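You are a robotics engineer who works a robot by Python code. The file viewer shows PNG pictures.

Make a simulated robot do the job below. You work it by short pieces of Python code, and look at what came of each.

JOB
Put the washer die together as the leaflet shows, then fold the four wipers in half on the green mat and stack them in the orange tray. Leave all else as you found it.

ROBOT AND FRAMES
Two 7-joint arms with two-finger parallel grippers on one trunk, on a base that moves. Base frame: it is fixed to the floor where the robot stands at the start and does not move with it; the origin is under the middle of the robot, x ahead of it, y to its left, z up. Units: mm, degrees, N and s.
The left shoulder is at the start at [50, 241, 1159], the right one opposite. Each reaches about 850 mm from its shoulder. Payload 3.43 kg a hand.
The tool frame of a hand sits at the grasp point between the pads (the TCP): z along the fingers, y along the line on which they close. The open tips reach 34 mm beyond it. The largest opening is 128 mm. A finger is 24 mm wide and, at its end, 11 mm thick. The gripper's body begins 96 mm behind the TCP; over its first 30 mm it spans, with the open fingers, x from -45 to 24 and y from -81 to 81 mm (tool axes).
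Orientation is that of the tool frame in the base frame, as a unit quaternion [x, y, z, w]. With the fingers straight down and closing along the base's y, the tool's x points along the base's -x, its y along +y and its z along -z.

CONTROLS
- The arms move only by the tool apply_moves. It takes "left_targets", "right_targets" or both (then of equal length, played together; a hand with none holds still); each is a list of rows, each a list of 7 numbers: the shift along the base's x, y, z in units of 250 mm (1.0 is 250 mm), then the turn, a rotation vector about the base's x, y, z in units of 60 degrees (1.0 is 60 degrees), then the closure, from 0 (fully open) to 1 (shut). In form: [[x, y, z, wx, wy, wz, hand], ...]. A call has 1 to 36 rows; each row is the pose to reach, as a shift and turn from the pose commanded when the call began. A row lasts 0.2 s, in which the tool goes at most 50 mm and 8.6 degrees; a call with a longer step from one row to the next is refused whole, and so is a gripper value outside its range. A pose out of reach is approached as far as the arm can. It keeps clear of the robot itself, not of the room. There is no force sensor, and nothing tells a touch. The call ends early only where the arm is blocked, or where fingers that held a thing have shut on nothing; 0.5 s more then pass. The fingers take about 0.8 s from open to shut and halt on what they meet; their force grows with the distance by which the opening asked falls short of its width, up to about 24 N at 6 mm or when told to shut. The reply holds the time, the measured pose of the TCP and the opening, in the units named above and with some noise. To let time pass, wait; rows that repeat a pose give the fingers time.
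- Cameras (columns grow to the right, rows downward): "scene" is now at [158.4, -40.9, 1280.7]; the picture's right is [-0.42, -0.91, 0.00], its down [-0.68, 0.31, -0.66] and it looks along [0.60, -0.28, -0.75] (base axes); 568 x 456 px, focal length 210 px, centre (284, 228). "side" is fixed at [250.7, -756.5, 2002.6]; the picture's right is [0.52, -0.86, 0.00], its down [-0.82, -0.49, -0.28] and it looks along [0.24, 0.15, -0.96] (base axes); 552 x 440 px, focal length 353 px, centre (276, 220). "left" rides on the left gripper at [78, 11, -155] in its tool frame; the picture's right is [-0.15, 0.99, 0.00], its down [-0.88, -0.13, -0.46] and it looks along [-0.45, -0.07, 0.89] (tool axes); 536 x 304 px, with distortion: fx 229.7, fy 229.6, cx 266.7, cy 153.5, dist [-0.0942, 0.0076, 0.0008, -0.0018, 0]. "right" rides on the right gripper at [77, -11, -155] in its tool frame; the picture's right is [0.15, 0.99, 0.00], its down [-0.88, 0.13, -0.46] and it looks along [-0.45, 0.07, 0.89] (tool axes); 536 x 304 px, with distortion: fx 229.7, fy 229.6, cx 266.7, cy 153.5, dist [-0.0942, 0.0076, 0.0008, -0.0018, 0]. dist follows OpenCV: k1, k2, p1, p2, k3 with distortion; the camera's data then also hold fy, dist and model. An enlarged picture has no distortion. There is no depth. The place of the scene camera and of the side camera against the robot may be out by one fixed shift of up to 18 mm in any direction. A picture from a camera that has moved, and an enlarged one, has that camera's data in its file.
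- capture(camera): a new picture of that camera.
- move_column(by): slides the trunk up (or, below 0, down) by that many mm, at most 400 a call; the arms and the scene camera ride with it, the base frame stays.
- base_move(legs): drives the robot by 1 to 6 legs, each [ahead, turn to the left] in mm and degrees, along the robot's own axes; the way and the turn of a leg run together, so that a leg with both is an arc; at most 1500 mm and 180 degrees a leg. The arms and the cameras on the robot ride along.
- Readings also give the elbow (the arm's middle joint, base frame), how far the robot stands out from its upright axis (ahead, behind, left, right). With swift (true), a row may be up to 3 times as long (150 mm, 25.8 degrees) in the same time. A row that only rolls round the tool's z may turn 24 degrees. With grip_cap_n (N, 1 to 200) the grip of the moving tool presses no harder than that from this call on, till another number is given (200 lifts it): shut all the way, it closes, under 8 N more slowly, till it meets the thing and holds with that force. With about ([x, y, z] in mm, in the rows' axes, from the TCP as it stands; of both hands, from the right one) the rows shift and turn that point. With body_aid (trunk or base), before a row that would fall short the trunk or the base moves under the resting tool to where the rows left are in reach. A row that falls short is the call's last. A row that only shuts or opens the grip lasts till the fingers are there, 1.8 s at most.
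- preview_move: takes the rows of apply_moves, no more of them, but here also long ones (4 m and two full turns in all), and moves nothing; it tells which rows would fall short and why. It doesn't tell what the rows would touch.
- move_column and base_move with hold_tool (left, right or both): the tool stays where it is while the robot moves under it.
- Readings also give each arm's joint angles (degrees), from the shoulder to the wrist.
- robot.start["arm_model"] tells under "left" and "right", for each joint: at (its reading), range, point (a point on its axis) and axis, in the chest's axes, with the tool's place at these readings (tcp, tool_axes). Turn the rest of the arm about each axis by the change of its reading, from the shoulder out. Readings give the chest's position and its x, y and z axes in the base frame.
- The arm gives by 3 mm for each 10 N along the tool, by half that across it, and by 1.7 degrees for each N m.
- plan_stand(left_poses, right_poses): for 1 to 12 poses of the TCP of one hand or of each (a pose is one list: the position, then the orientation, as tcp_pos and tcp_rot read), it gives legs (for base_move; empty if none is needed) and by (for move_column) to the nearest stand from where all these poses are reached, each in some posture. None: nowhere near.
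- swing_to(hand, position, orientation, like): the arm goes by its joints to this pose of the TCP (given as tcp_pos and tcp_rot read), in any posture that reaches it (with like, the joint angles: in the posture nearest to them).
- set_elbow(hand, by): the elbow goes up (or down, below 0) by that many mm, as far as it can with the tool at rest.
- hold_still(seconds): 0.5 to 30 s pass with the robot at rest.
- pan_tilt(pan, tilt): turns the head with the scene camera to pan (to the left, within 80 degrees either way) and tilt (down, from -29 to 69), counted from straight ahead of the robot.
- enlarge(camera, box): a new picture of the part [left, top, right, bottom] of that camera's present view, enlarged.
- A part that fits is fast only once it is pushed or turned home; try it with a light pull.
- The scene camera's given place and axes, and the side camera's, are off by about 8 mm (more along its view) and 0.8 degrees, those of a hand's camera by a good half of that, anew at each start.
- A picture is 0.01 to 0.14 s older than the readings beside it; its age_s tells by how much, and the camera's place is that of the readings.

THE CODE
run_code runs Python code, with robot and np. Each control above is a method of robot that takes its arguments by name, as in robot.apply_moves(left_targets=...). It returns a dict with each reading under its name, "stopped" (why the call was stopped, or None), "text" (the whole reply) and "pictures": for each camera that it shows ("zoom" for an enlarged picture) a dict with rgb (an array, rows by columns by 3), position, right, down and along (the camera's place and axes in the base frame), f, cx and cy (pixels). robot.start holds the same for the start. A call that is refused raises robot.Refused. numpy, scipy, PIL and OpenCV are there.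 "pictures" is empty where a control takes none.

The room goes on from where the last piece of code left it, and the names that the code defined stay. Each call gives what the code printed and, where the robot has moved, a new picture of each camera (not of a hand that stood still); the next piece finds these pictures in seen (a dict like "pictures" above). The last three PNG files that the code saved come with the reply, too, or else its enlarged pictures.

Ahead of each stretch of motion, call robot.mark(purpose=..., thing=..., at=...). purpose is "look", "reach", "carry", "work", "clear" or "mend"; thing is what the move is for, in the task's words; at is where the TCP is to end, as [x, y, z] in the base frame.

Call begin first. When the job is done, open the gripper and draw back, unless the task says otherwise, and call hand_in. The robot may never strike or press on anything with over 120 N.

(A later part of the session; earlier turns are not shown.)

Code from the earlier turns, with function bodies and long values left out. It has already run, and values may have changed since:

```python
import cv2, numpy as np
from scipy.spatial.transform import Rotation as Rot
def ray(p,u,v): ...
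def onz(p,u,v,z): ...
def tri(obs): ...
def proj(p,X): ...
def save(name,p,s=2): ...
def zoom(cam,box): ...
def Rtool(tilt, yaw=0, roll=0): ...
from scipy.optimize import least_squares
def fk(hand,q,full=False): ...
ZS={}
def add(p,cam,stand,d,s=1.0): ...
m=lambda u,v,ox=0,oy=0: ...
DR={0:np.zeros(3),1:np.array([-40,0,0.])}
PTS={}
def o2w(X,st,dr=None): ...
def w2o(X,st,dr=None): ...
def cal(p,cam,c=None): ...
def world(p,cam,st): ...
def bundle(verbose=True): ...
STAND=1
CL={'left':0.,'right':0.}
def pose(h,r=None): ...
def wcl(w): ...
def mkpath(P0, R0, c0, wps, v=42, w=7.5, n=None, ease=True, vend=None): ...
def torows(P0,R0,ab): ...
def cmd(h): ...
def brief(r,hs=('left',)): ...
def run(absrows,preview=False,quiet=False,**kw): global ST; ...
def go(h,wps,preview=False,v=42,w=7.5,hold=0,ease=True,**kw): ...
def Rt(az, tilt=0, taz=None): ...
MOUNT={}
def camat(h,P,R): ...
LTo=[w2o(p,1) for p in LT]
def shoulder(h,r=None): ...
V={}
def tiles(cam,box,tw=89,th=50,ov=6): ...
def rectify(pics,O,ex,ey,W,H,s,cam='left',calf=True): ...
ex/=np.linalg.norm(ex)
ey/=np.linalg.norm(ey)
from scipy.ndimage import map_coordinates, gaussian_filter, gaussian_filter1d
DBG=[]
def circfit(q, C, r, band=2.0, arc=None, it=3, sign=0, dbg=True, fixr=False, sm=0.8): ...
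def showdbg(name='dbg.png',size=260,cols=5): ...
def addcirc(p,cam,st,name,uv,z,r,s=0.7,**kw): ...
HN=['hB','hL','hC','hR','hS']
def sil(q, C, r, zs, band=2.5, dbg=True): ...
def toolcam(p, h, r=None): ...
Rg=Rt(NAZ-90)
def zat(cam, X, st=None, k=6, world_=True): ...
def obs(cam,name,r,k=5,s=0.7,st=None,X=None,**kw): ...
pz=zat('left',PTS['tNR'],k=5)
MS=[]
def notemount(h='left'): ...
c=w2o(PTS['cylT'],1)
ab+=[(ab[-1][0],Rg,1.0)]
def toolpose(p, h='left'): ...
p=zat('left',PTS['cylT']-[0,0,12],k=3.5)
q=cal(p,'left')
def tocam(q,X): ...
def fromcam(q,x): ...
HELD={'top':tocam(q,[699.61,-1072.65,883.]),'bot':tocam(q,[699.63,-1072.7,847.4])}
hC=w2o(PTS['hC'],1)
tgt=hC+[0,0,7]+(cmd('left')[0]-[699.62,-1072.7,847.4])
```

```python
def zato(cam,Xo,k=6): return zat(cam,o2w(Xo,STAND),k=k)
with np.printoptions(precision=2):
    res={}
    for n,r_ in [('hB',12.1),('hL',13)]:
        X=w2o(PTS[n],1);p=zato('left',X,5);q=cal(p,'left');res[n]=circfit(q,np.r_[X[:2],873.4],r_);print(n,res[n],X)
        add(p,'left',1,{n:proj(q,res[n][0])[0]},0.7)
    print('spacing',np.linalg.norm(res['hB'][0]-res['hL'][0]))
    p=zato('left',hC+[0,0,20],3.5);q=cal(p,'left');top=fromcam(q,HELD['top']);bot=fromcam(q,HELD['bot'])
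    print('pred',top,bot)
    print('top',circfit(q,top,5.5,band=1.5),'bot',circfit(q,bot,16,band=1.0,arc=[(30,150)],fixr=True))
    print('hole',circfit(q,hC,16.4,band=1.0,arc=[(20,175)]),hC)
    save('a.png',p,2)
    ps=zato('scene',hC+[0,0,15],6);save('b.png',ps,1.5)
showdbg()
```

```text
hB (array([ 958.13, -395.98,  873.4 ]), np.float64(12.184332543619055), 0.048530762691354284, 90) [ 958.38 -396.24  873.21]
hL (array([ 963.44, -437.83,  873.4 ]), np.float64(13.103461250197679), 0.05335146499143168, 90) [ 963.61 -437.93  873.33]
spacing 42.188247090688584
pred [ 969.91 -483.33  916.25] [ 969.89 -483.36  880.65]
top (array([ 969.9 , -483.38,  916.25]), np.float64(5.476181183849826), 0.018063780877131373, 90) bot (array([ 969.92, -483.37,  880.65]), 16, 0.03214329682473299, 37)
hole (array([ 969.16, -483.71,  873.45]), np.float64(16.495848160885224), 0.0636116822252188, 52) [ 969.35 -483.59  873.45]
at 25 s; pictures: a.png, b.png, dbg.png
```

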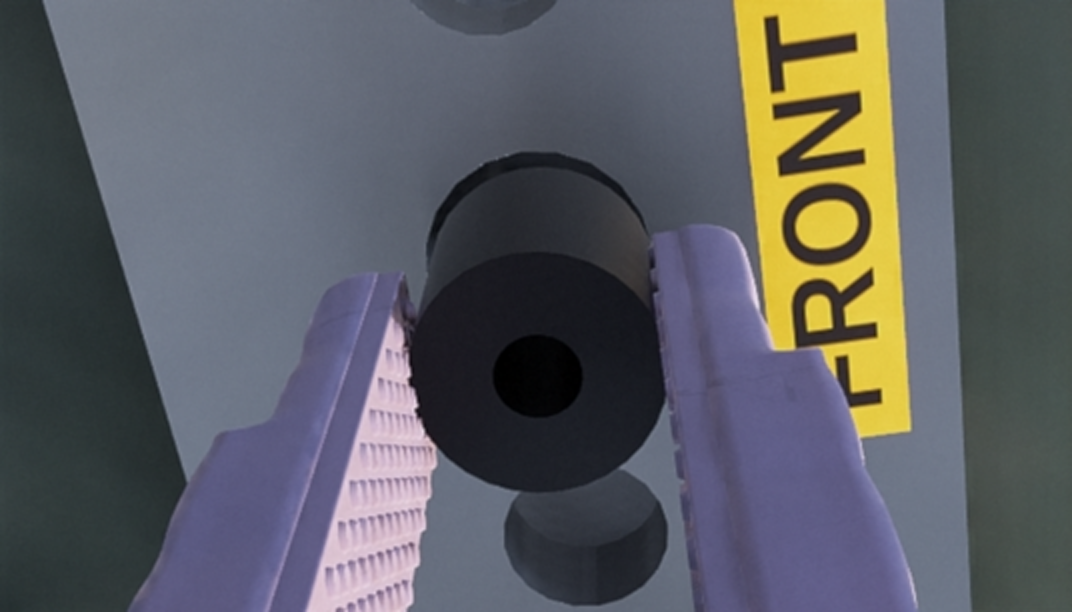

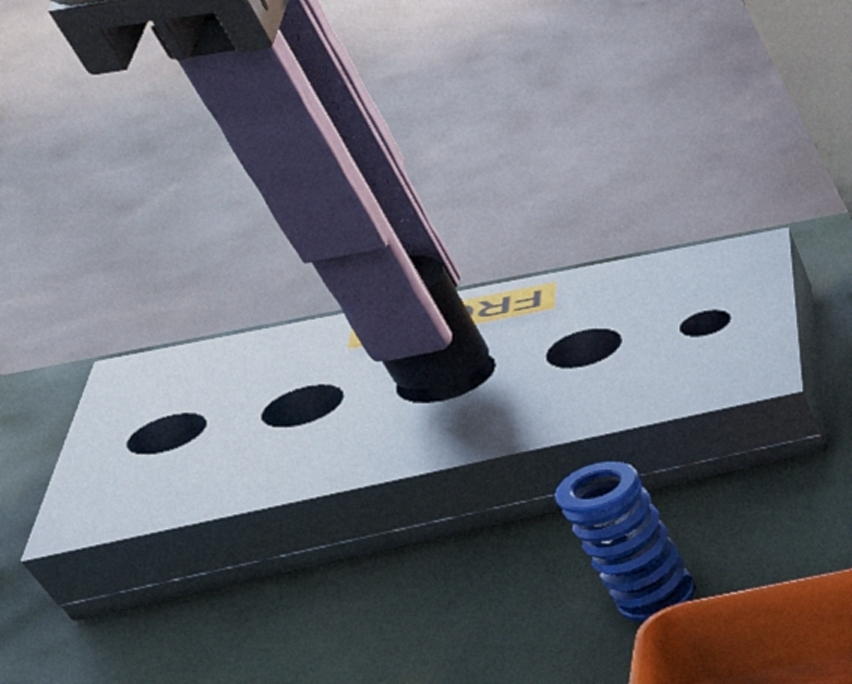

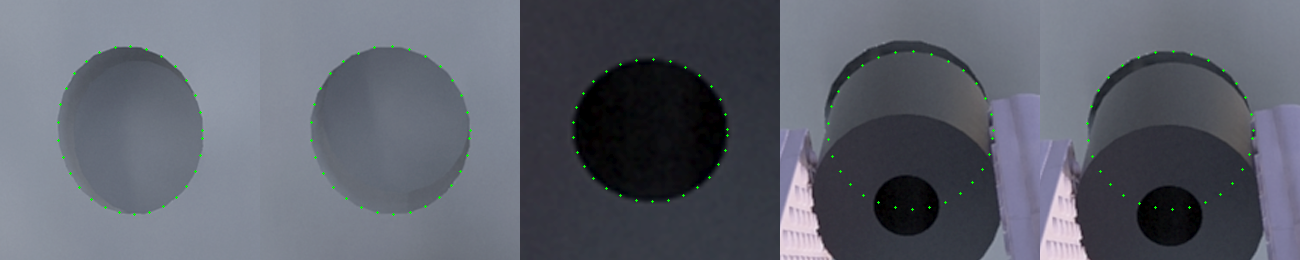

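```python
def rel(h,ds,c=None,hold=0,**kw):
    P,R=cmd(h);c=CL[h] if c is None else c
    ab=[(P+np.array(d,float),R,c) for d in ds];ab+=[ab[-1]]*hold
    return run({h:ab},**kw)
robot.mark(purpose='carry',thing='die button',at=[969.1,-484.,924.])
r=rel('left',[[-0.73,-0.22,-2],[-0.73,-0.22,-4.5],[-0.73,-0.22,-7],[-0.73,-0.22,-10],[-0.73,-0.22,-13]])
def checkbtn(k=3.5):
    with np.printoptions(precision=2):
        p=zato('left',hC+[0,0,15],k);q=cal(p,'left');top=fromcam(q,HELD['top']);bot=fromcam(q,HELD['bot'])
        print('pred',top,bot,'cmd',cmd('left')[0],'tool',toolpose(p)[0])
        print('top',circfit(q,top,5.5,band=1.5),circfit(q,top,16,band=1.5,arc=[(-150,-30),(30,150)]))
        save('a.png',p,2);DBG.clear()
checkbtn()
```

```text
left [968.6, -482.4, 928.9] [0.66, 0.751, 0.001, 0.001] w 30.4 q [83.7, 93.8, -84.3, 38.1, 90.7, -89.9, -77.8] elb [668.0, -478.0, 1164.0]
base [165.0, -703.2, -60.2] chest [163.1, -707.0, 1161.5] stopped None t 25.9
["left joints allow a turn about the tool's z of: [90.0, -250.0]"]
pred [ 968.8  -482.03  908.02] [ 968.97 -482.14  872.42] cmd [ 968.65 -484.    924.25] tool [ 969.03 -483.    928.96]
top (array([ 968.68, -481.21,  908.02]), np.float64(5.623188383994023), 0.09665138220993282, 90) (array([ 968.72, -481.39,  908.02]), np.float64(16.481384446692182), 0.1856260970344411, 69)
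at 26 s; pictures: scene, left, side, a.png
```

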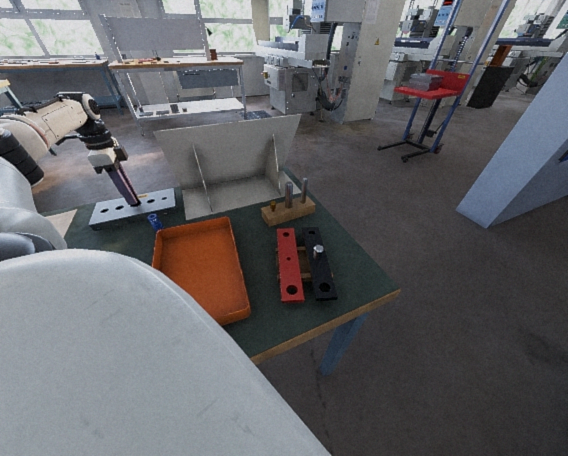

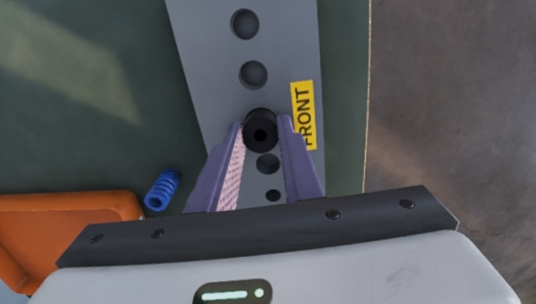

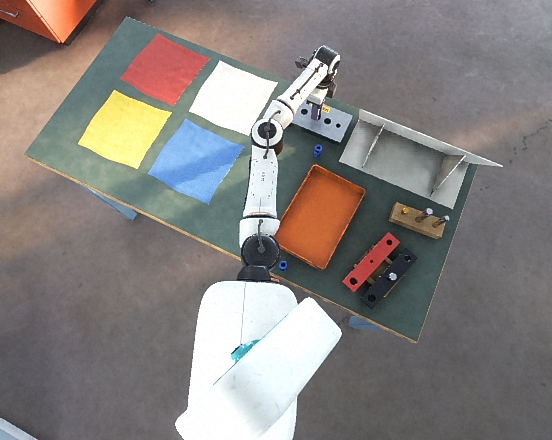

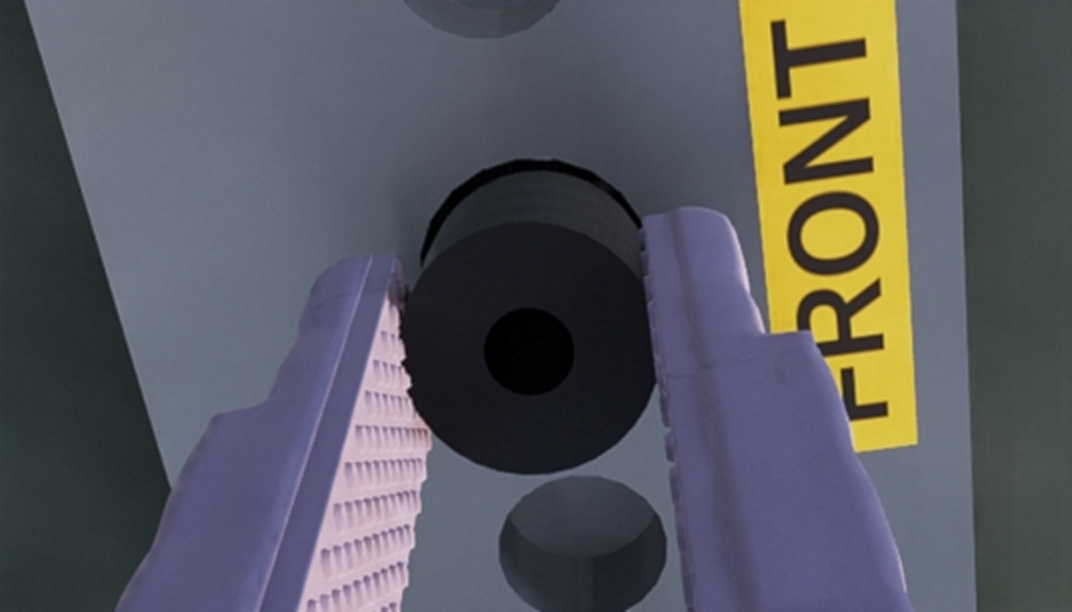

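```python
def edgepts(q,C,r,nrm=(0,0,1),band=1.2,arc=None,sm=0.8):
    im=gaussian_filter(q['rgb'].astype(float),(sm,sm,0));nrm=np.array(nrm,float);nrm/=np.linalg.norm(nrm)
    e1=np.array([1,0,0.])-nrm*nrm[0];e1/=np.linalg.norm(e1);e2=np.cross(nrm,e1)
    th=np.radians(np.arange(0,360,3.) if arc is None else np.concatenate([np.arange(a,b,3.) for a,b in arc]))
    U=np.outer(np.cos(th),e1)+np.outer(np.sin(th),e2);rr=r+np.linspace(-band,band,61)
    uv=proj(q,(C+U[:,None]*rr[None,:,None]).reshape(-1,3))
    pr=np.stack([map_coordinates(im[...,c],[uv[:,1],uv[:,0]],order=3,mode='nearest').reshape(len(th),-1) for c in range(3)],-1)
    g=np.linalg.norm(np.gradient(gaussian_filter1d(pr,1.5,axis=1),axis=1),axis=2);j=g.argmax(1);ok=(j>1)&(j<59)
    return uv.reshape(len(th),61,2)[np.arange(len(th)),j][ok]
def circres(q,uv,C,nrm,r):
    d=np.array(q['along'])+np.outer((uv[:,0]-q['cx'])/q['f'],q['right'])+np.outer((uv[:,1]-q['cy'])/q['f'],q['down'])
    X=q['position']+d*(((C-q['position'])@nrm)/(d@nrm))[:,None]
    return np.linalg.norm(X-C,axis=1)-r
def axis_of(t): 
    a=np.array([t[0],t[1],1.]);return a/np.linalg.norm(a)
def fitpart(q,top,circles,t0=(0,0),it=3,band=1.5,prior=None):
    # circles: [(depth below top, radius, arc)] on a common axis -> top centre, tilt (dx/dz, dy/dz)
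    x=np.r_[top,t0]
    for k in range(it):
        a=axis_of(x[3:]);E=[edgepts(q,x[:3]-a*h,r,a,band=max(band/2**k,0.6),arc=arc) for h,r,arc in circles]
        def f(y):
            a=axis_of(y[3:]);out=[circres(q,e,y[:3]-a*h,a,r) for e,(h,r,_) in zip(E,circles) if len(e)]
            if prior: out.append(prior(y))
            return np.concatenate(out)
        s=least_squares(f,x,loss='cauchy',f_scale=0.1,x_scale=[1,1,1,.02,.02]);x=s.x
    a=axis_of(x[3:]);e1=np.cross([0,1,0],a);e2=np.cross(a,e1);th=np.linspace(0,6.283,60)
    DBG.append((q,None,np.vstack([proj(q,x[:3]-a*h+r*(np.outer(np.cos(th),e1)+np.outer(np.sin(th),e2))) for h,r,_ in circles])))
    return x[:3],np.degrees(x[3:]),a,float(np.median(np.abs(s.fun)))
BT=[(0,5.47,None),(0,15.95,[(-160,-20),(20,160)])]
with np.printoptions(precision=2):
    q0=cal(V['cylg'],'left');print('at grasp',fitpart(q0,fromcam(q0,HELD['top']),BT))
    p=zato('left',hC+[0,0,25],4.5);q=cal(p,'left')
    o=fitpart(q,fromcam(q,HELD['top'])+[0,0.5,3],BT);print('now',o,'bottom',o[0]-o[2]*35.6)
    for n,r_ in [('hB',12.1),('hL',13),('hR',13),('hS',9.1)]:
        X=w2o(PTS[n],1);pp=zato('left',X,5);qq=cal(pp,'left');res[n]=circfit(qq,np.r_[X[:2],873.4],r_,dbg=False);print(n,res[n],X)
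    print('spacing',np.linalg.norm(res['hB'][0]-res['hS'][0]))
    ps=zato('scene',hC+[0,0,15],6);save('b.png',ps['rgb'][120:330,200:400],4)
    pd=zato('side',hC+[0,0,15],6);save('c.png',pd['rgb'][130:310,186:366],4)
im=(255*(p['rgb']/255.)**0.55).astype(np.uint8);save('a.png',im,2.5);DBG.clear()
```

```text
at grasp (array([  699.59, -1072.74,   882.74]), array([-0.15,  0.25]), array([-0.,  0.,  1.]), 0.019498804336416597)
now (array([ 968.71, -480.88,  908.76]), array([-1.04,  6.75]), array([-0.02,  0.12,  0.99]), 0.02179408404733829) bottom [ 969.35 -485.05  873.41]
hB (array([ 958.09, -395.9 ,  873.4 ]), np.float64(12.190985139714815), 0.049509422621440626, 90) [ 958.38 -396.24  873.21]
hL (array([ 963.35, -437.72,  873.4 ]), np.float64(13.091914560250194), 0.05189557715568608, 90) [ 963.61 -437.93  873.33]
hR (array([ 974.86, -529.65,  873.4 ]), np.float64(13.12736886965548), 0.05048320395053394, 90) [ 975.07 -529.22  873.59]
hS (array([ 980.07, -571.73,  873.4 ]), np.float64(9.215884594131513), 0.03878246793269745, 90) [ 980.3  -570.87  873.69]
spacing 177.20192411323916
at 26 s; pictures: b.png, c.png, a.png
```

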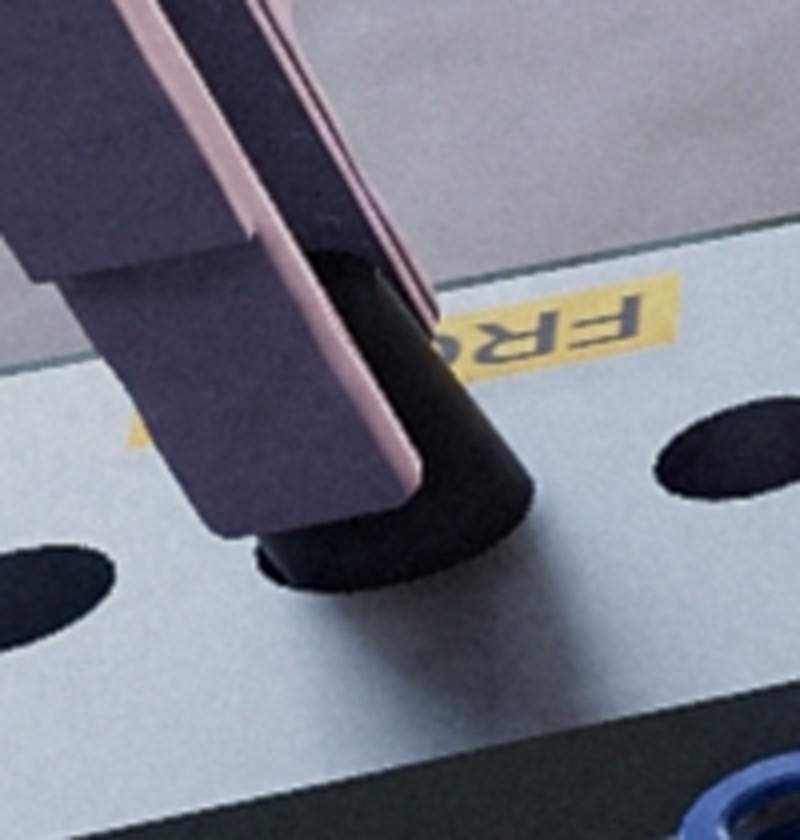

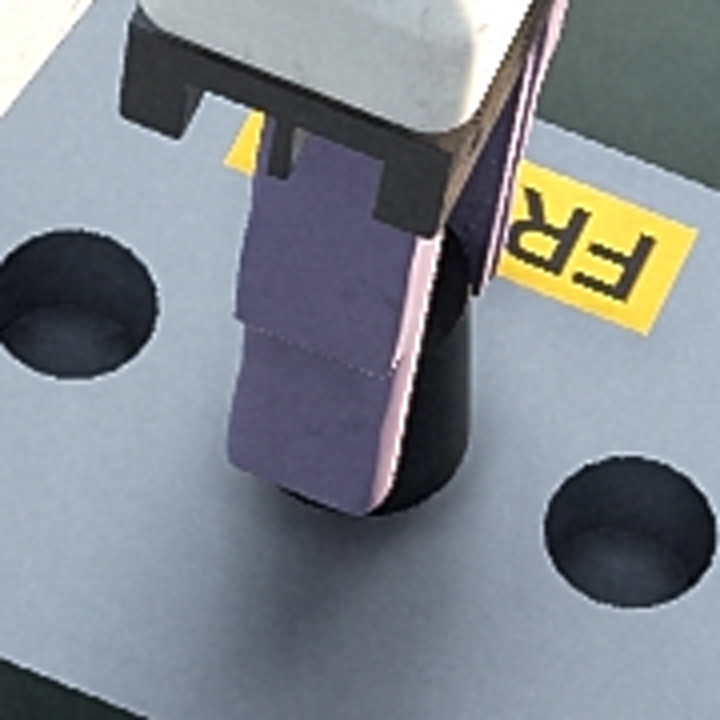

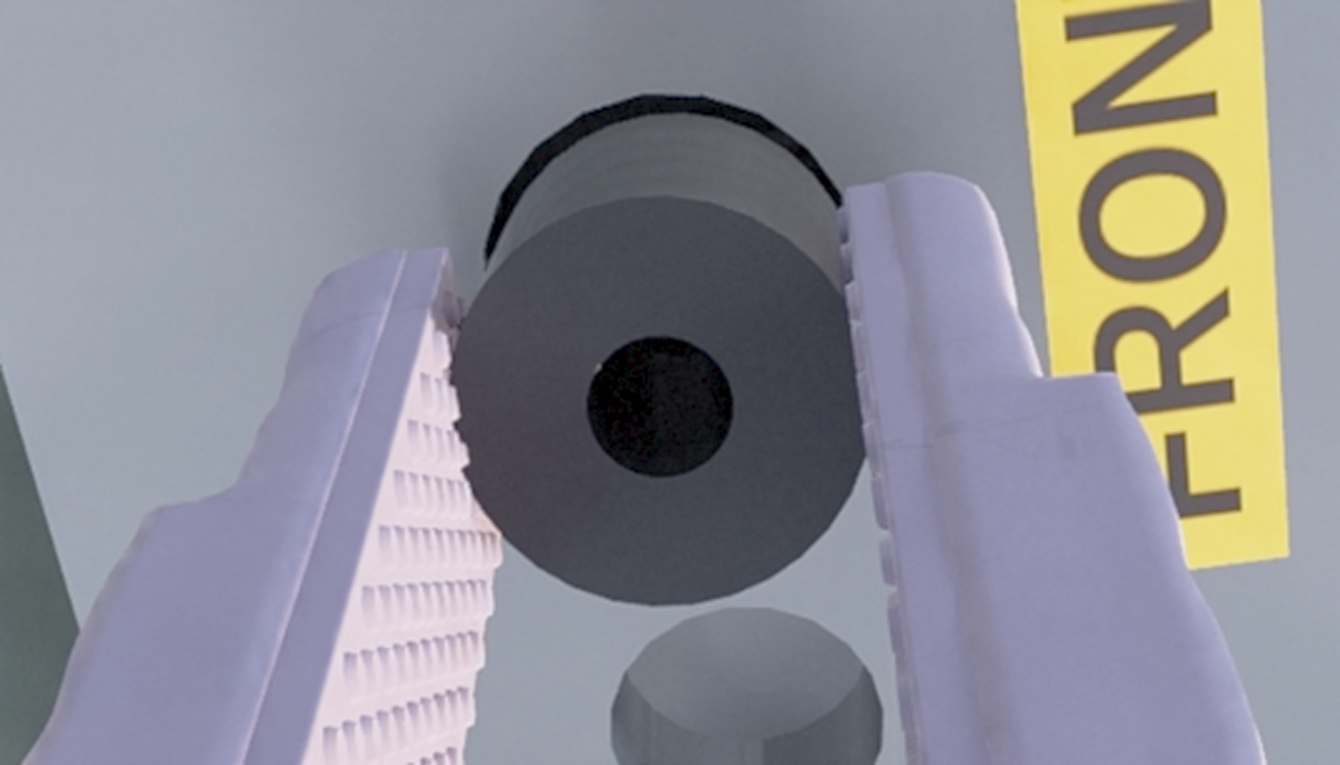

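```python
DIE={'hB':(88,12.1),'hL':(46,13.0),'hC':(0,16.4),'hR':(-46,13.0),'hS':(-88,9.1)}
def fitdie(names,guess=None,z0=None,arcs={},verbose=True,cam='left'):
    # pose of the hole row (level) from this camera pose; scale from the known spacing
    rays=[];meas={}
    for n in names:
        X=w2o(PTS[n],STAND) if guess is None else guess[0]+guess[1]*DIE[n][0]
        if z0 is not None: X=np.r_[X[:2],z0]
        q=cal(zato(cam,X,5),cam);C,rr,rms,k=circfit(q,X,DIE[n][1],arc=arcs.get(n),band=2.0);meas[n]=(C,rr,rms,k);rays.append((q['position'],C-q['position']))
    def f(x):
        t=np.array([-np.sin(x[3]),np.cos(x[3]),0]);return np.concatenate([(o+d*(x[2]-o[2])/d[2]-x[:3]-t*DIE[n][0])[:2] for n,(o,d) in zip(names,rays)])
    s=least_squares(f,np.r_[w2o(PTS['hC'],STAND),0.12]);x=s.x
    if verbose:
        with np.printoptions(precision=2): print('die centre',x[:3],'az %.2f'%np.degrees(x[3]),'res',s.fun,[(n,round(2*float(v[1]),2),round(v[2],2),v[3]) for n,v in meas.items()])
    return x[:3],np.array([-np.sin(x[3]),np.cos(x[3]),0])
def upright(a):
    ax=np.cross(a,[0,0,1.]);n=np.linalg.norm(ax)
    return Rot.from_rotvec(ax/n*np.arcsin(n)) if n>1e-9 else Rot.identity()
D=fitdie(['hB','hL','hR','hS']);DBG.clear()
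BT=[(0,5.48,None),(0,16,[(-160,-20),(20,160)])]
o=fitpart(q,o[0],BT,t0=np.radians(o[1]));bot=o[0]-o[2]*36;print(o,bot)
Pm,Rm=toolpose(p);U=upright(o[2]);Pc,Rc=cmd('left')
off=np.array([0.35,-0.6,0])  # told-by-camera minus commanded, unloaded
Pn=D[0]+[0,0,3.0]+U.apply(Pm-bot)-np.array([0.75,-0.5,0])*0; Rn=U*Rm
print(Pc,Pm,Pn,(Rn*Rc.inv()).as_rotvec(degrees=True))
Rn=Rot.from_rotvec((Rn*Rc.inv()).as_rotvec()*np.array([1,0.3,0]))*Rc
robot.mark(purpose='mend',thing='die button',at=[float(v) for v in Pn])
r=go('left',[(Pc+[0,0,8],Rc,1),(Pn+[-0.4,0.5,0],Rn,1)],v=5,w=2.5,hold=1)
def btn():
    global p,q
    p=zato('left',hC+[0,0,25],4.5);q=cal(p,'left');o=fitpart(q,fromcam(q,HELD['top']),BT,t0=HELD.get('t',(0,0)));HELD['top']=tocam(q,o[0])
    with np.printoptions(precision=2): print('button',o,'bottom',o[0]-o[2]*36,'tool',toolpose(p)[0],'cmd',cmd('left')[0])
    save('a.png',(255*(p['rgb']/255.)**0.6).astype(np.uint8),2);return o
HELD['top']=tocam(q,o[0]);o=btn();D=fitdie(['hB','hL','hR','hS']);DBG.clear()
```

```text
die centre [ 969.13 -483.22  874.85] az 7.13 res [-0.01 -0.07  0.    0.07  0.02  0.06 -0.02 -0.06] [('hB', 24.41, 0.05, 90), ('hL', 26.19, 0.05, 90), ('hR', 26.23, 0.05, 90), ('hS', 18.41, 0.04, 90)]
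(array([ 968.7, -481.1,  908.3]), array([-1. ,  6.7]), array([-0. ,  0.1,  1. ]), 0.0383227965670212) [ 969.3 -485.3  872.5]
[ 968.6 -484.   924.2] [ 969. -483.  929.] [ 969.8 -487.5  934.2] [6.6 0.7 0.3]
left [969.8, -486.9, 933.9] [0.66, 0.749, 0.04, -0.04] w 30.7 q [83.3, 92.5, -82.1, 41.5, 82.9, -92.4, -73.6] elb [672.0, -484.0, 1163.0]
base [165.0, -703.2, -60.2] chest [164.4, -706.9, 1161.4] stopped None t 27.3
["left joints allow a turn about the tool's z of: [90.0, -240.0]"]
button (array([ 969.66, -483.11,  913.77]), array([-0.49, -0.  ]), array([-0.01, -0.  ,  1.  ]), 0.03968490769623001) bottom [ 969.96 -483.11  877.77] tool [ 970.21 -487.39  933.92] cmd [ 969.43 -487.01  934.17]
die centre [ 969.05 -482.81  874.58] az 7.16 res [-0.   -0.03  0.    0.04  0.01  0.01 -0.01 -0.02] [('hB', 24.37, 0.05, 90), ('hL', 26.21, 0.05, 90), ('hR', 26.21, 0.05, 90), ('hS', 18.34, 0.08, 76)]
at 27 s; pictures: scene, left, side, a.png
```

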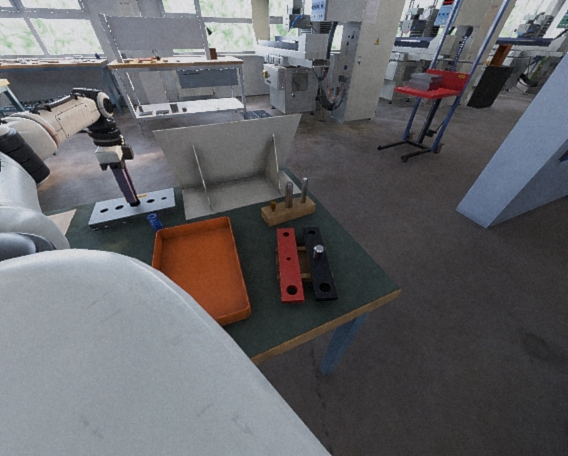

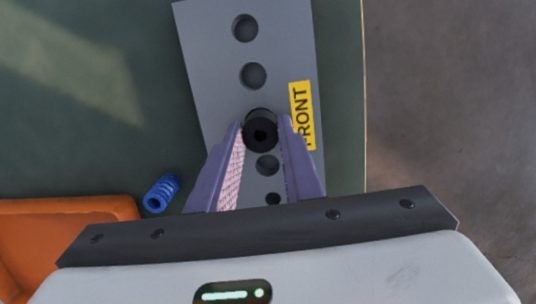

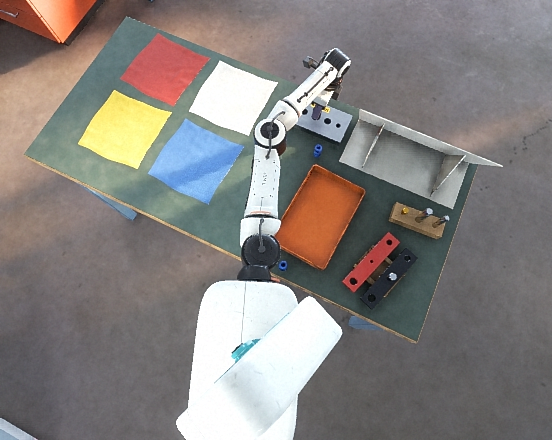

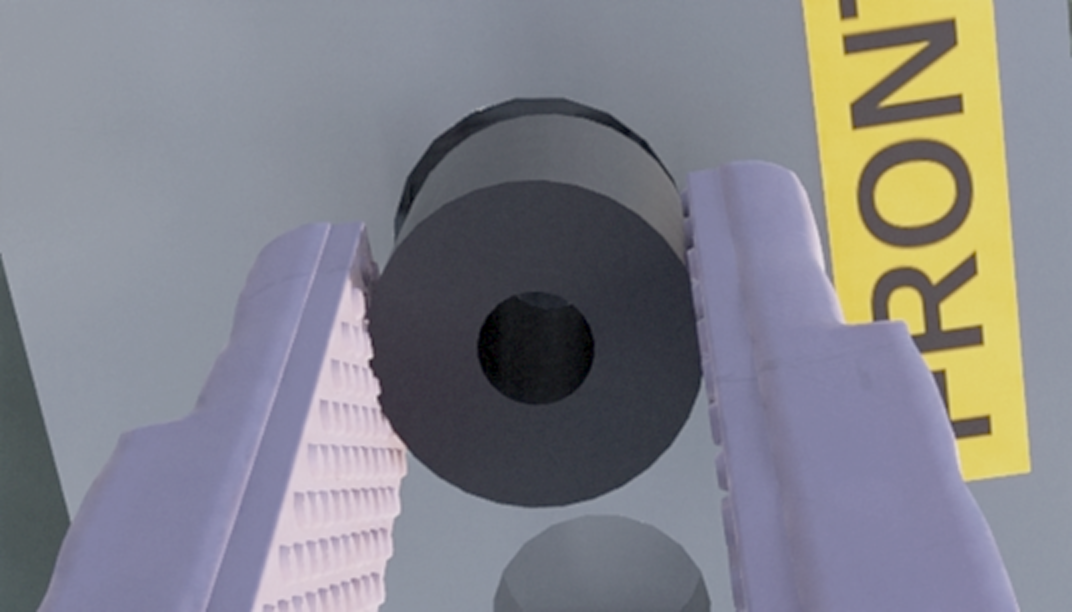

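```python
with np.printoptions(precision=2):
    p=zato('left',hC+[0,8,10],6);q=cal(p,'left')
    print('bot',circfit(q,[969.9,-483.1,877.8],16,band=0.5,arc=[(50,140)],fixr=True,it=1))
    print('rim',circfit(q,D[0],16.4,band=0.5,arc=[(40,150)],fixr=True,it=1))
    o2=fitpart(q,o[0],BT+[(36,16,[(50,140)])],band=0.6);print(o2,o2[0]-36*o2[2])
    ps=zato('scene',hC+[0,0,15],6);qs=cal(ps,'scene')
    for n in ('hL','hR'): print(n,circfit(qs,D[0]+D[1]*DIE[n][0],13,band=3),D[0]+D[1]*DIE[n][0])
    print(sil(qs,o[0],16,[880,882,884,886],band=2,dbg=False))
    save('b.png',ps['rgb'][140:310,200:400],5)
showdbg()
```

```text
bot (array([ 969.98, -483.58,  877.8 ]), 16, 0.03082802904821735, 29)
rim (array([ 969.07, -482.8 ,  874.58]), 16.4, 0.0673070065305484, 37)
(array([ 969.69, -483.11,  913.96]), array([-0.6 ,  0.93]), array([-0.01,  0.02,  1.  ]), 0.039643135525881945) [ 970.07 -483.7   877.97]
hL (array([ 961.56, -438.98,  874.58]), np.float64(12.638253084667063), 0.15047865786984377, 90) [ 963.32 -437.17  874.58]
hR (array([ 973.53, -529.72,  874.58]), np.float64(12.647095839449385), 0.1395567875334863, 90) [ 974.78 -528.45  874.58]
(array([[880.  ,  -1.4 ,  31.49],
       [882.  ,  -1.4 ,  31.49],
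       [884.  ,  -1.35,  31.49],
       [886.  ,   0.05,  34.19]]), array([-0.42,  0.91,  0.  ]))
at 27 s; pictures: b.png, dbg.png
```

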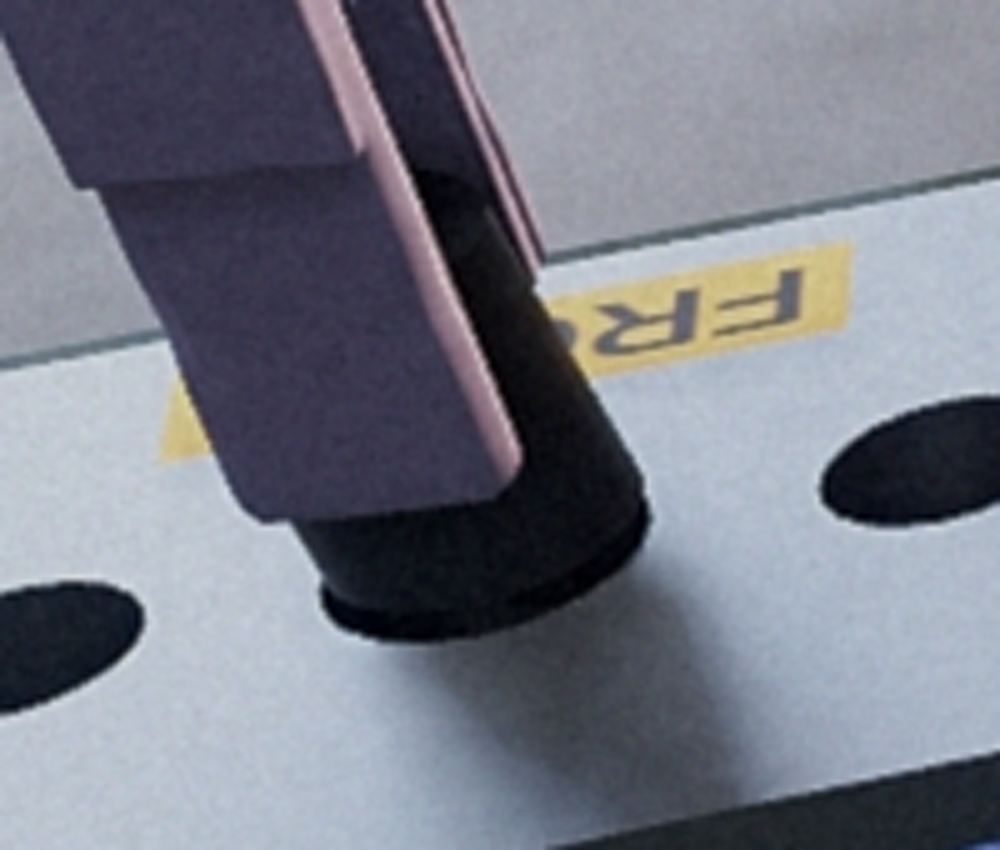

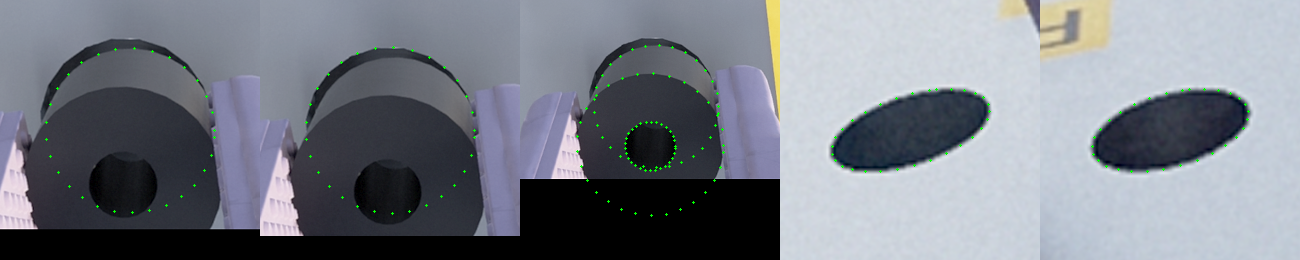

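```python
def adjust(h,bot,axis,target,dzs,hold=0,c=None,**kw):
    # turn the held part upright about its lower end, bring that end over `target`, then go down by dzs
    p=robot.capture(camera=h)['pictures'][h];Pm,Rm=toolpose(p,h);Pc,Rc=cmd(h);U=upright(axis)
    d=np.r_[target[:2],bot[2]]+U.apply(Pm-bot)-Pm
    ab=[(Pc+d+[0,0,dz],U*Rc,CL[h] if c is None else c) for dz in dzs];ab+=[ab[-1]]*hold
    return run({h:ab},**kw)
robot.mark(purpose='carry',thing='die button',at=[969.,-486.,926.])
r=adjust('left',np.array([970.0,-483.6,877.9]),o2[2],D[0],[-0.3,-1,-2.5,-4.2,-6,-7.5])
o=btn();DBG.clear()
```

```text
left [969.3, -487.5, 926.1] [0.66, 0.748, 0.045, -0.047] w 30.7 q [82.1, 92.2, -83.2, 41.9, 83.8, -91.4, -72.8] elb [673.0, -485.0, 1163.0]
base [165.0, -703.2, -60.2] chest [164.4, -707.0, 1161.4] stopped None t 29.0
["left joints allow a turn about the tool's z of: [90.0, -240.0]"]
button (array([ 969.02, -483.46,  905.86]), array([-0.2 , -0.74]), array([-0.  , -0.01,  1.  ]), 0.03915198398564268) bottom [ 969.15 -482.99  869.87] tool [ 969.64 -488.05  926.16] cmd [ 969.07 -487.13  926.59]
at 29 s; pictures: scene, left, side, a.png
```

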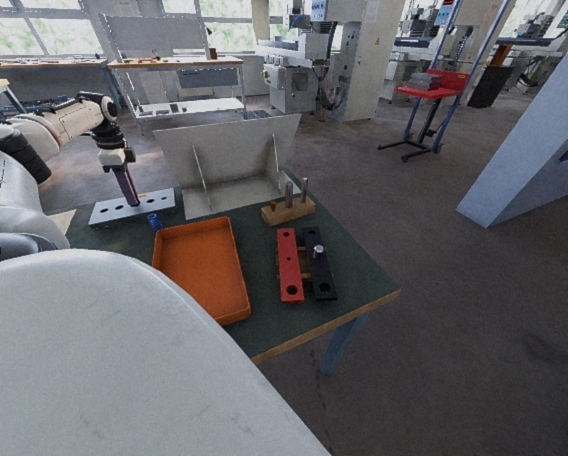

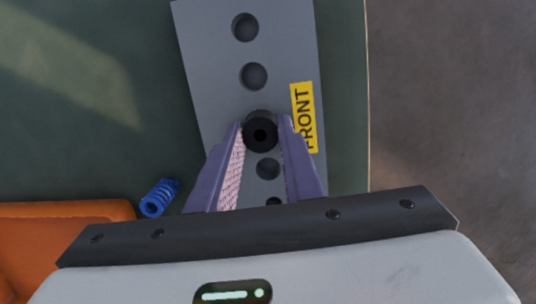

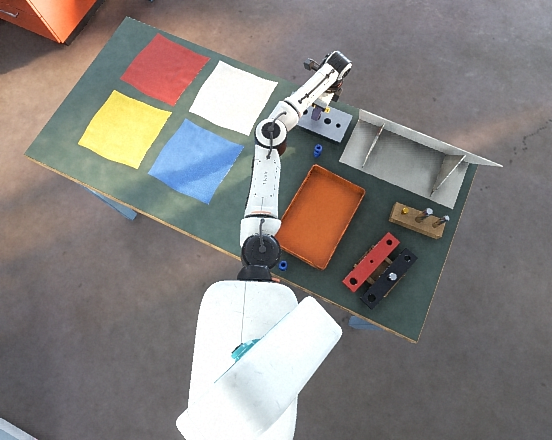

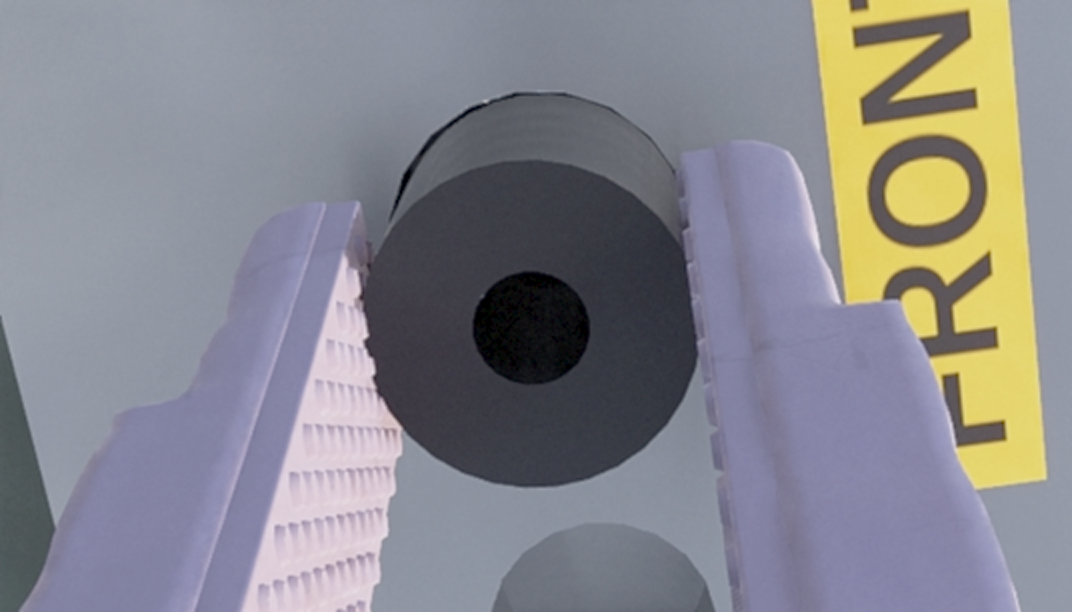

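```python
robot.mark(purpose='work',thing='die button',at=[969.,-487.,911.])
r=rel('left',[[0,0.15,-2],[0,0.2,-5.5],[0,0.2,-9.5],[0,0.2,-13],[0,0.2,-16],[0,0.2,-18.5],[0,0.2,-20.5]])
o=btn();DBG.clear()
D2=fitdie(['hB','hL','hR'],guess=D);DBG.clear()
```

```text
left [969.0, -486.7, 913.3] [0.66, 0.749, 0.044, -0.045] w 30.7 q [80.0, 91.9, -85.3, 40.8, 87.3, -88.5, -73.1] elb [674.0, -487.0, 1161.0]
base [165.1, -703.2, -60.2] chest [162.8, -707.4, 1161.6] stopped None t 30.6
["left joints allow a turn about the tool's z of: [100.0, -240.0]"]
button (array([ 968.85, -482.63,  893.26]), array([-0.2 , -0.69]), array([-0.  , -0.01,  1.  ]), 0.04009314784398077) bottom [ 968.98 -482.2   857.26] tool [ 969.42 -487.18  913.29] cmd [ 969.07 -486.93  906.09]
die centre [ 969.09 -482.72  874.61] az 7.15 res [ 0.01 -0.03 -0.01  0.05  0.   -0.02] [('hB', 24.22, 0.05, 90), ('hL', 26.05, 0.05, 90), ('hR', 26.11, 0.05, 90)]
at 31 s; pictures: scene, left, side, a.png
```

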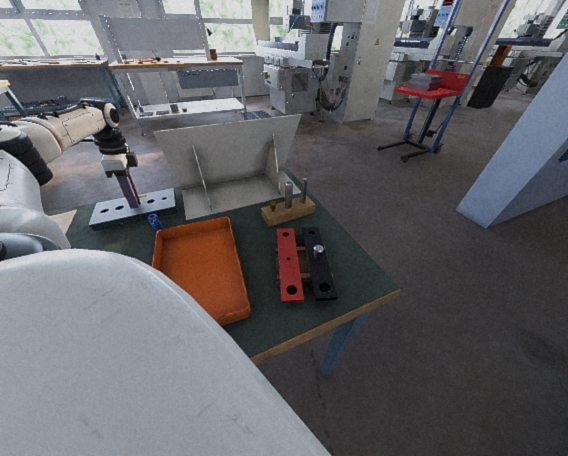

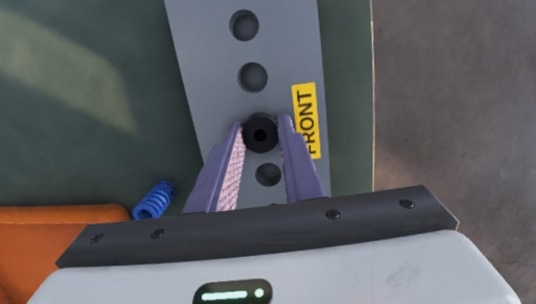

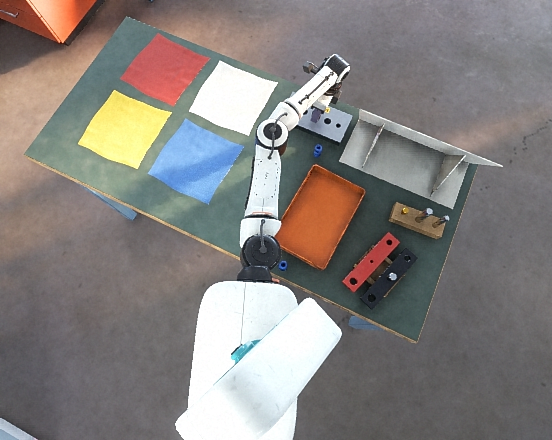

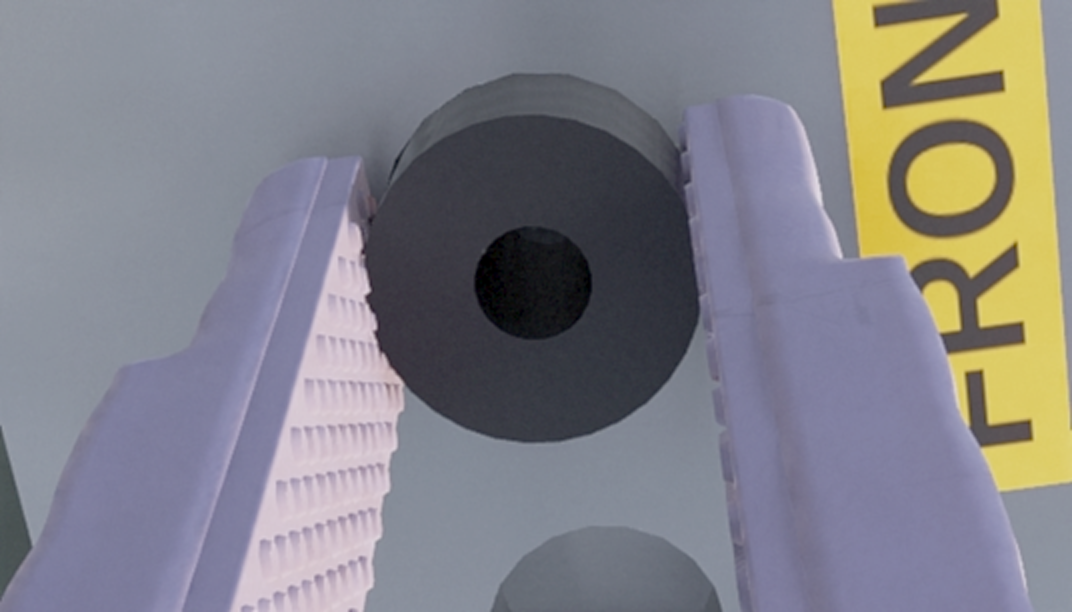

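```python
with np.printoptions(precision=2):
    # hole floor from the far wall's lower edge
    for n in ('hR','hB','hL'):
        X=D2[0]+D2[1]*DIE[n][0];p=zato('left',X-[0,0,8],5);q=cal(p,'left');im=gaussian_filter(p['rgb'].astype(float).sum(2),1)
        v=X-q['position'];a0=np.arctan2(v[1],v[0]);th=a0+np.linspace(-0.6,0.6,25);zs=np.arange(10,28,0.25);pr=[]
        for d in zs:
            uv=proj(q,X-[0,0,d]+DIE[n][1]*np.stack([np.cos(th),np.sin(th),0*th],1));pr.append(map_coordinates(im,[uv[:,1],uv[:,0]],order=1).mean())
        print(n,'depth',zs[np.abs(np.gradient(pr)).argmax()],'view deg',np.degrees(np.arctan(np.hypot(*v[:2])/-v[2])))
    q=world(ZS['sc1'],'scene',1);Ct=circfit(q,PTS['cylT'],16,dbg=False)[0];im=gaussian_filter(q['rgb'].astype(float).sum(2),0.8)
    v=q['position']-Ct;a0=np.arctan2(v[1],v[0]);th=a0+np.linspace(-0.8,0.8,25);zs=np.arange(30,44,0.2);pr=[]
    for d in zs:
        uv=proj(q,Ct-[0,0,d]+16*np.stack([np.cos(th),np.sin(th),0*th],1));pr.append(map_coordinates(im,[uv[:,1],uv[:,0]],order=1).mean())
    print('button height',zs[np.abs(np.gradient(pr)).argmax()])
    q=world(V['sc_die'],'scene',1);A,B=PTS['dNL'],PTS['dNR'];im=gaussian_filter(q['rgb'].astype(float).sum(2),0.5);zs=np.arange(-3,32,0.5)
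    pr=[map_coordinates(im,proj(q,A+np.outer(np.linspace(.1,.55,60),B-A)-[0,0,d])[:,::-1].T,order=1).mean() for d in zs];print(np.c_[zs,pr].T.round(1))
im=rectify(V['peek_t'],LTo[1]+70*ex+85*ey,ex,ey,260,100,6);save('a.png',im,1)
```

```text
hR depth 19.5 view deg 25.87534705569513
hB depth 20.5 view deg 10.858012828913852
hL depth 19.75 view deg 4.264448737809617
button height 35.79999999999998
[[ -3.   -2.5  -2.   -1.5  -1.   -0.5   0.    0.5   1.    1.5   2.    2.5   3.    3.5   4.    4.5   5.    5.5   6.    6.5   7.    7.5   8.    8.5
    9.    9.5  10.   10.5  11.   11.5  12.   12.5  13.   13.5  14.   14.5  15.   15.5  16.   16.5  17.   17.5  18.   18.5  19.   19.5  20.   20.5
   21.   21.5  22.   22.5  23.   23.5  24.   24.5  25.   25.5  26.   26.5  27.   27.5  28.   28.5  29.   29.5  30.   30.5  31.   31.5]
 [584.9 583.3 582.3 584.  589.1 590.4 533.1 351.7 177.9 111.8 110.9 114.2 114.1 113.3 112.7 111.6 110.6 110.  109.8 110.3 110.4 109.4 108.  108.1
  108.9 108.9 108.2 107.7 107.6 107.2 106.9 107.4 107.2 107.6 107.3 107.  107.4 107.5 107.4 107.4 106.9 106.4 105.7 104.9 104.2 114.5 148.9 184.2
  154.2 113.7  97.5  96.   95.3  95.   93.1  90.   85.1  80.2  77.1  74.5  71.   67.5  69.9  74.5  78.5  81.4  84.8  89.   95.  100.8]]
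at 31 s; pictures: a.png
```

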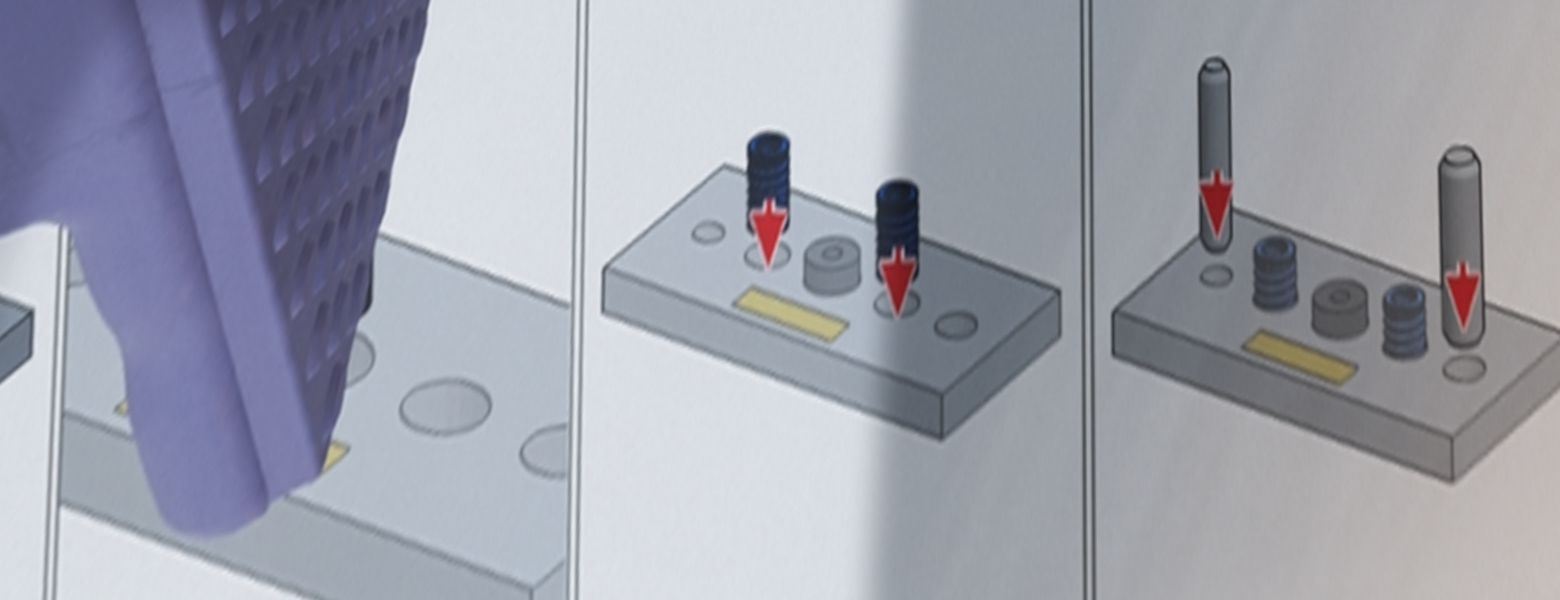

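```python
robot.mark(purpose='work',thing='die button',at=[969.,-487.,910.])
r=rel('left',[[0,0,-2],[0,0,-4],[0,0,-6],[0,0,-7]])
o=btn();DBG.clear()
D2=fitdie(['hB','hL','hR'],guess=D);DBG.clear();print('proud',o[0][2]-D2[0][2])
```

```text
left [968.9, -486.5, 913.2] [0.659, 0.75, 0.043, -0.042] w 30.7 q [79.7, 91.6, -85.4, 40.0, 87.9, -88.2, -73.6] elb [674.0, -488.0, 1161.0]
base [165.1, -703.2, -60.2] chest [161.4, -707.6, 1161.6] stopped None t 31.5
["left joints allow a turn about the tool's z of: [100.0, -240.0]"]
button (array([ 968.76, -482.55,  893.02]), array([-0.39, -0.19]), array([-0.01, -0.  ,  1.  ]), 0.039284979440124435) bottom [ 969.   -482.43  857.02] tool [ 969.31 -486.94  913.26] cmd [ 969.07 -486.93  899.09]
die centre [ 969.06 -482.68  874.65] az 7.16 res [-0.01 -0.04  0.01  0.06 -0.   -0.02] [('hB', 24.23, 0.05, 90), ('hL', 26.06, 0.06, 90), ('hR', 26.11, 0.05, 90)]
proud 18.366218817268532
at 32 s; pictures: scene, side, a.png
```

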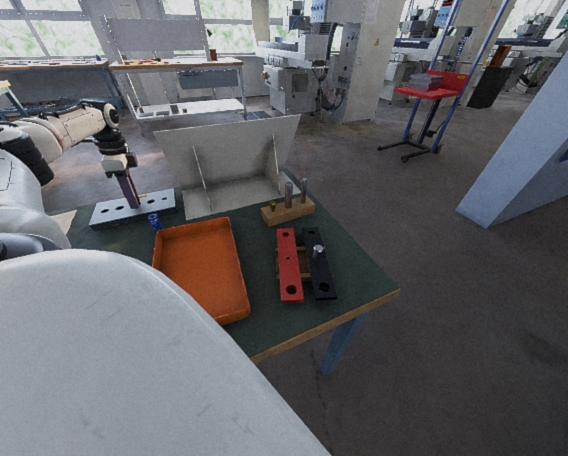

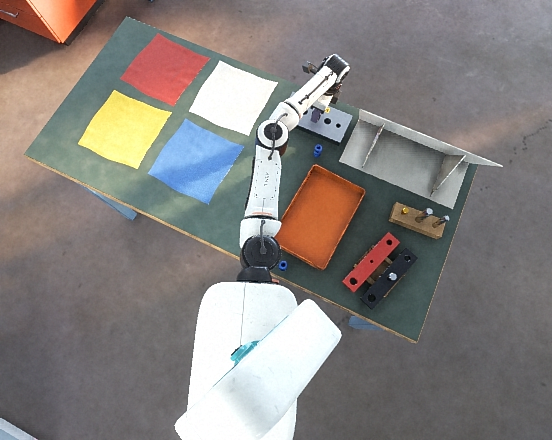

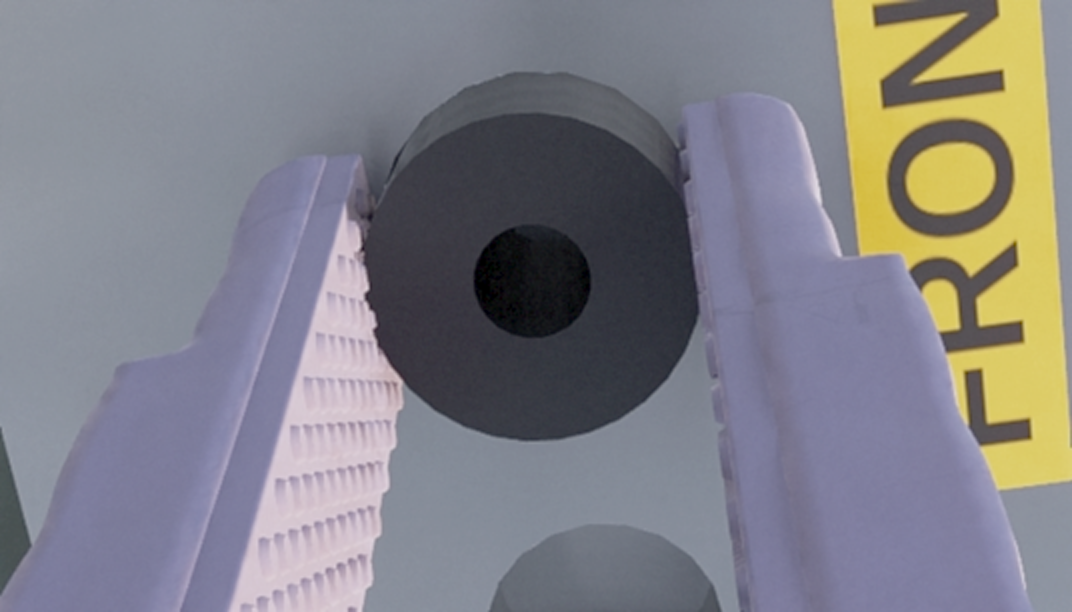

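```python
def overlay(p,q,items,name,crop=None,s=4,gamma=0.55):
    im=(255*(p['rgb']/255.)**gamma).astype(np.uint8);x0=y0=0
    if crop: x0,y0,x1,y1=crop;im=im[y0:y1,x0:x1]
    im=cv2.resize(np.ascontiguousarray(im),None,fx=s,fy=s,interpolation=cv2.INTER_CUBIC)
    for X,col in items:
        for u,v in proj(q,X): cv2.circle(im,(int(round((u-x0+.5)*s-.5)),int(round((v-y0+.5)*s-.5))),1,col,-1)
    if name: save(name,im,1)
    return im
def ring(C,r,n=48): th=np.linspace(0,2*np.pi,n,endpoint=False);return np.array(C)+r*np.stack([np.cos(th),np.sin(th),0*th],1)
def shifted(q,D,names=('hL','hR')):
    # shift a far camera so that it agrees with the hole row as the hand camera found it
    d=np.mean([circfit(q,D[0]+D[1]*DIE[n][0],DIE[n][1],band=4,dbg=False)[0]-(D[0]+D[1]*DIE[n][0]) for n in names],0);q=dict(q);q['position']=q['position']-d;print('shift',d);return q
ps=zato('scene',hC+[0,0,10],6);qs=shifted(cal(ps,'scene'),D2)
Pm,Rm=toolpose(robot.capture(camera='left')['pictures']['left'])
tips=Pm+Rm.apply([[x,-26,34] for x in np.linspace(-12,12,7)])
overlay(ps,qs,[(ring(D2[0],16.4),(0,255,0)),(ring(D2[0]+[0,0,16],16),(255,0,0)),(ring(D2[0]+[0,0,18.6],16),(255,255,0)),(tips,(0,255,255))],'a.png',(225,170,350,290),8)
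pd=zato('side',hC+[0,0,10],6);qd_=world(pd,'side',0);qd_['position']=w2o(qd_['position'],1)
Rw=Rot.from_euler('z',-DR[1][2],degrees=True)
for k in('right','down','along'): qd_[k]=Rw.apply(qd_[k])
qd_=shifted(qd_,D2)
overlay(pd,qd_,[(ring(D2[0],16.4),(0,255,0)),(ring(D2[0]+[0,0,16],16),(255,0,0)),(ring(D2[0]+[0,0,18.6],16),(255,255,0)),(tips,(0,255,255))],'b.png',(216,165,336,285),8)
```

```text
shift [-1.6 -1.8  0. ]
shift [-0.4 -1.3  0. ]
at 32 s; pictures: a.png, b.png
```

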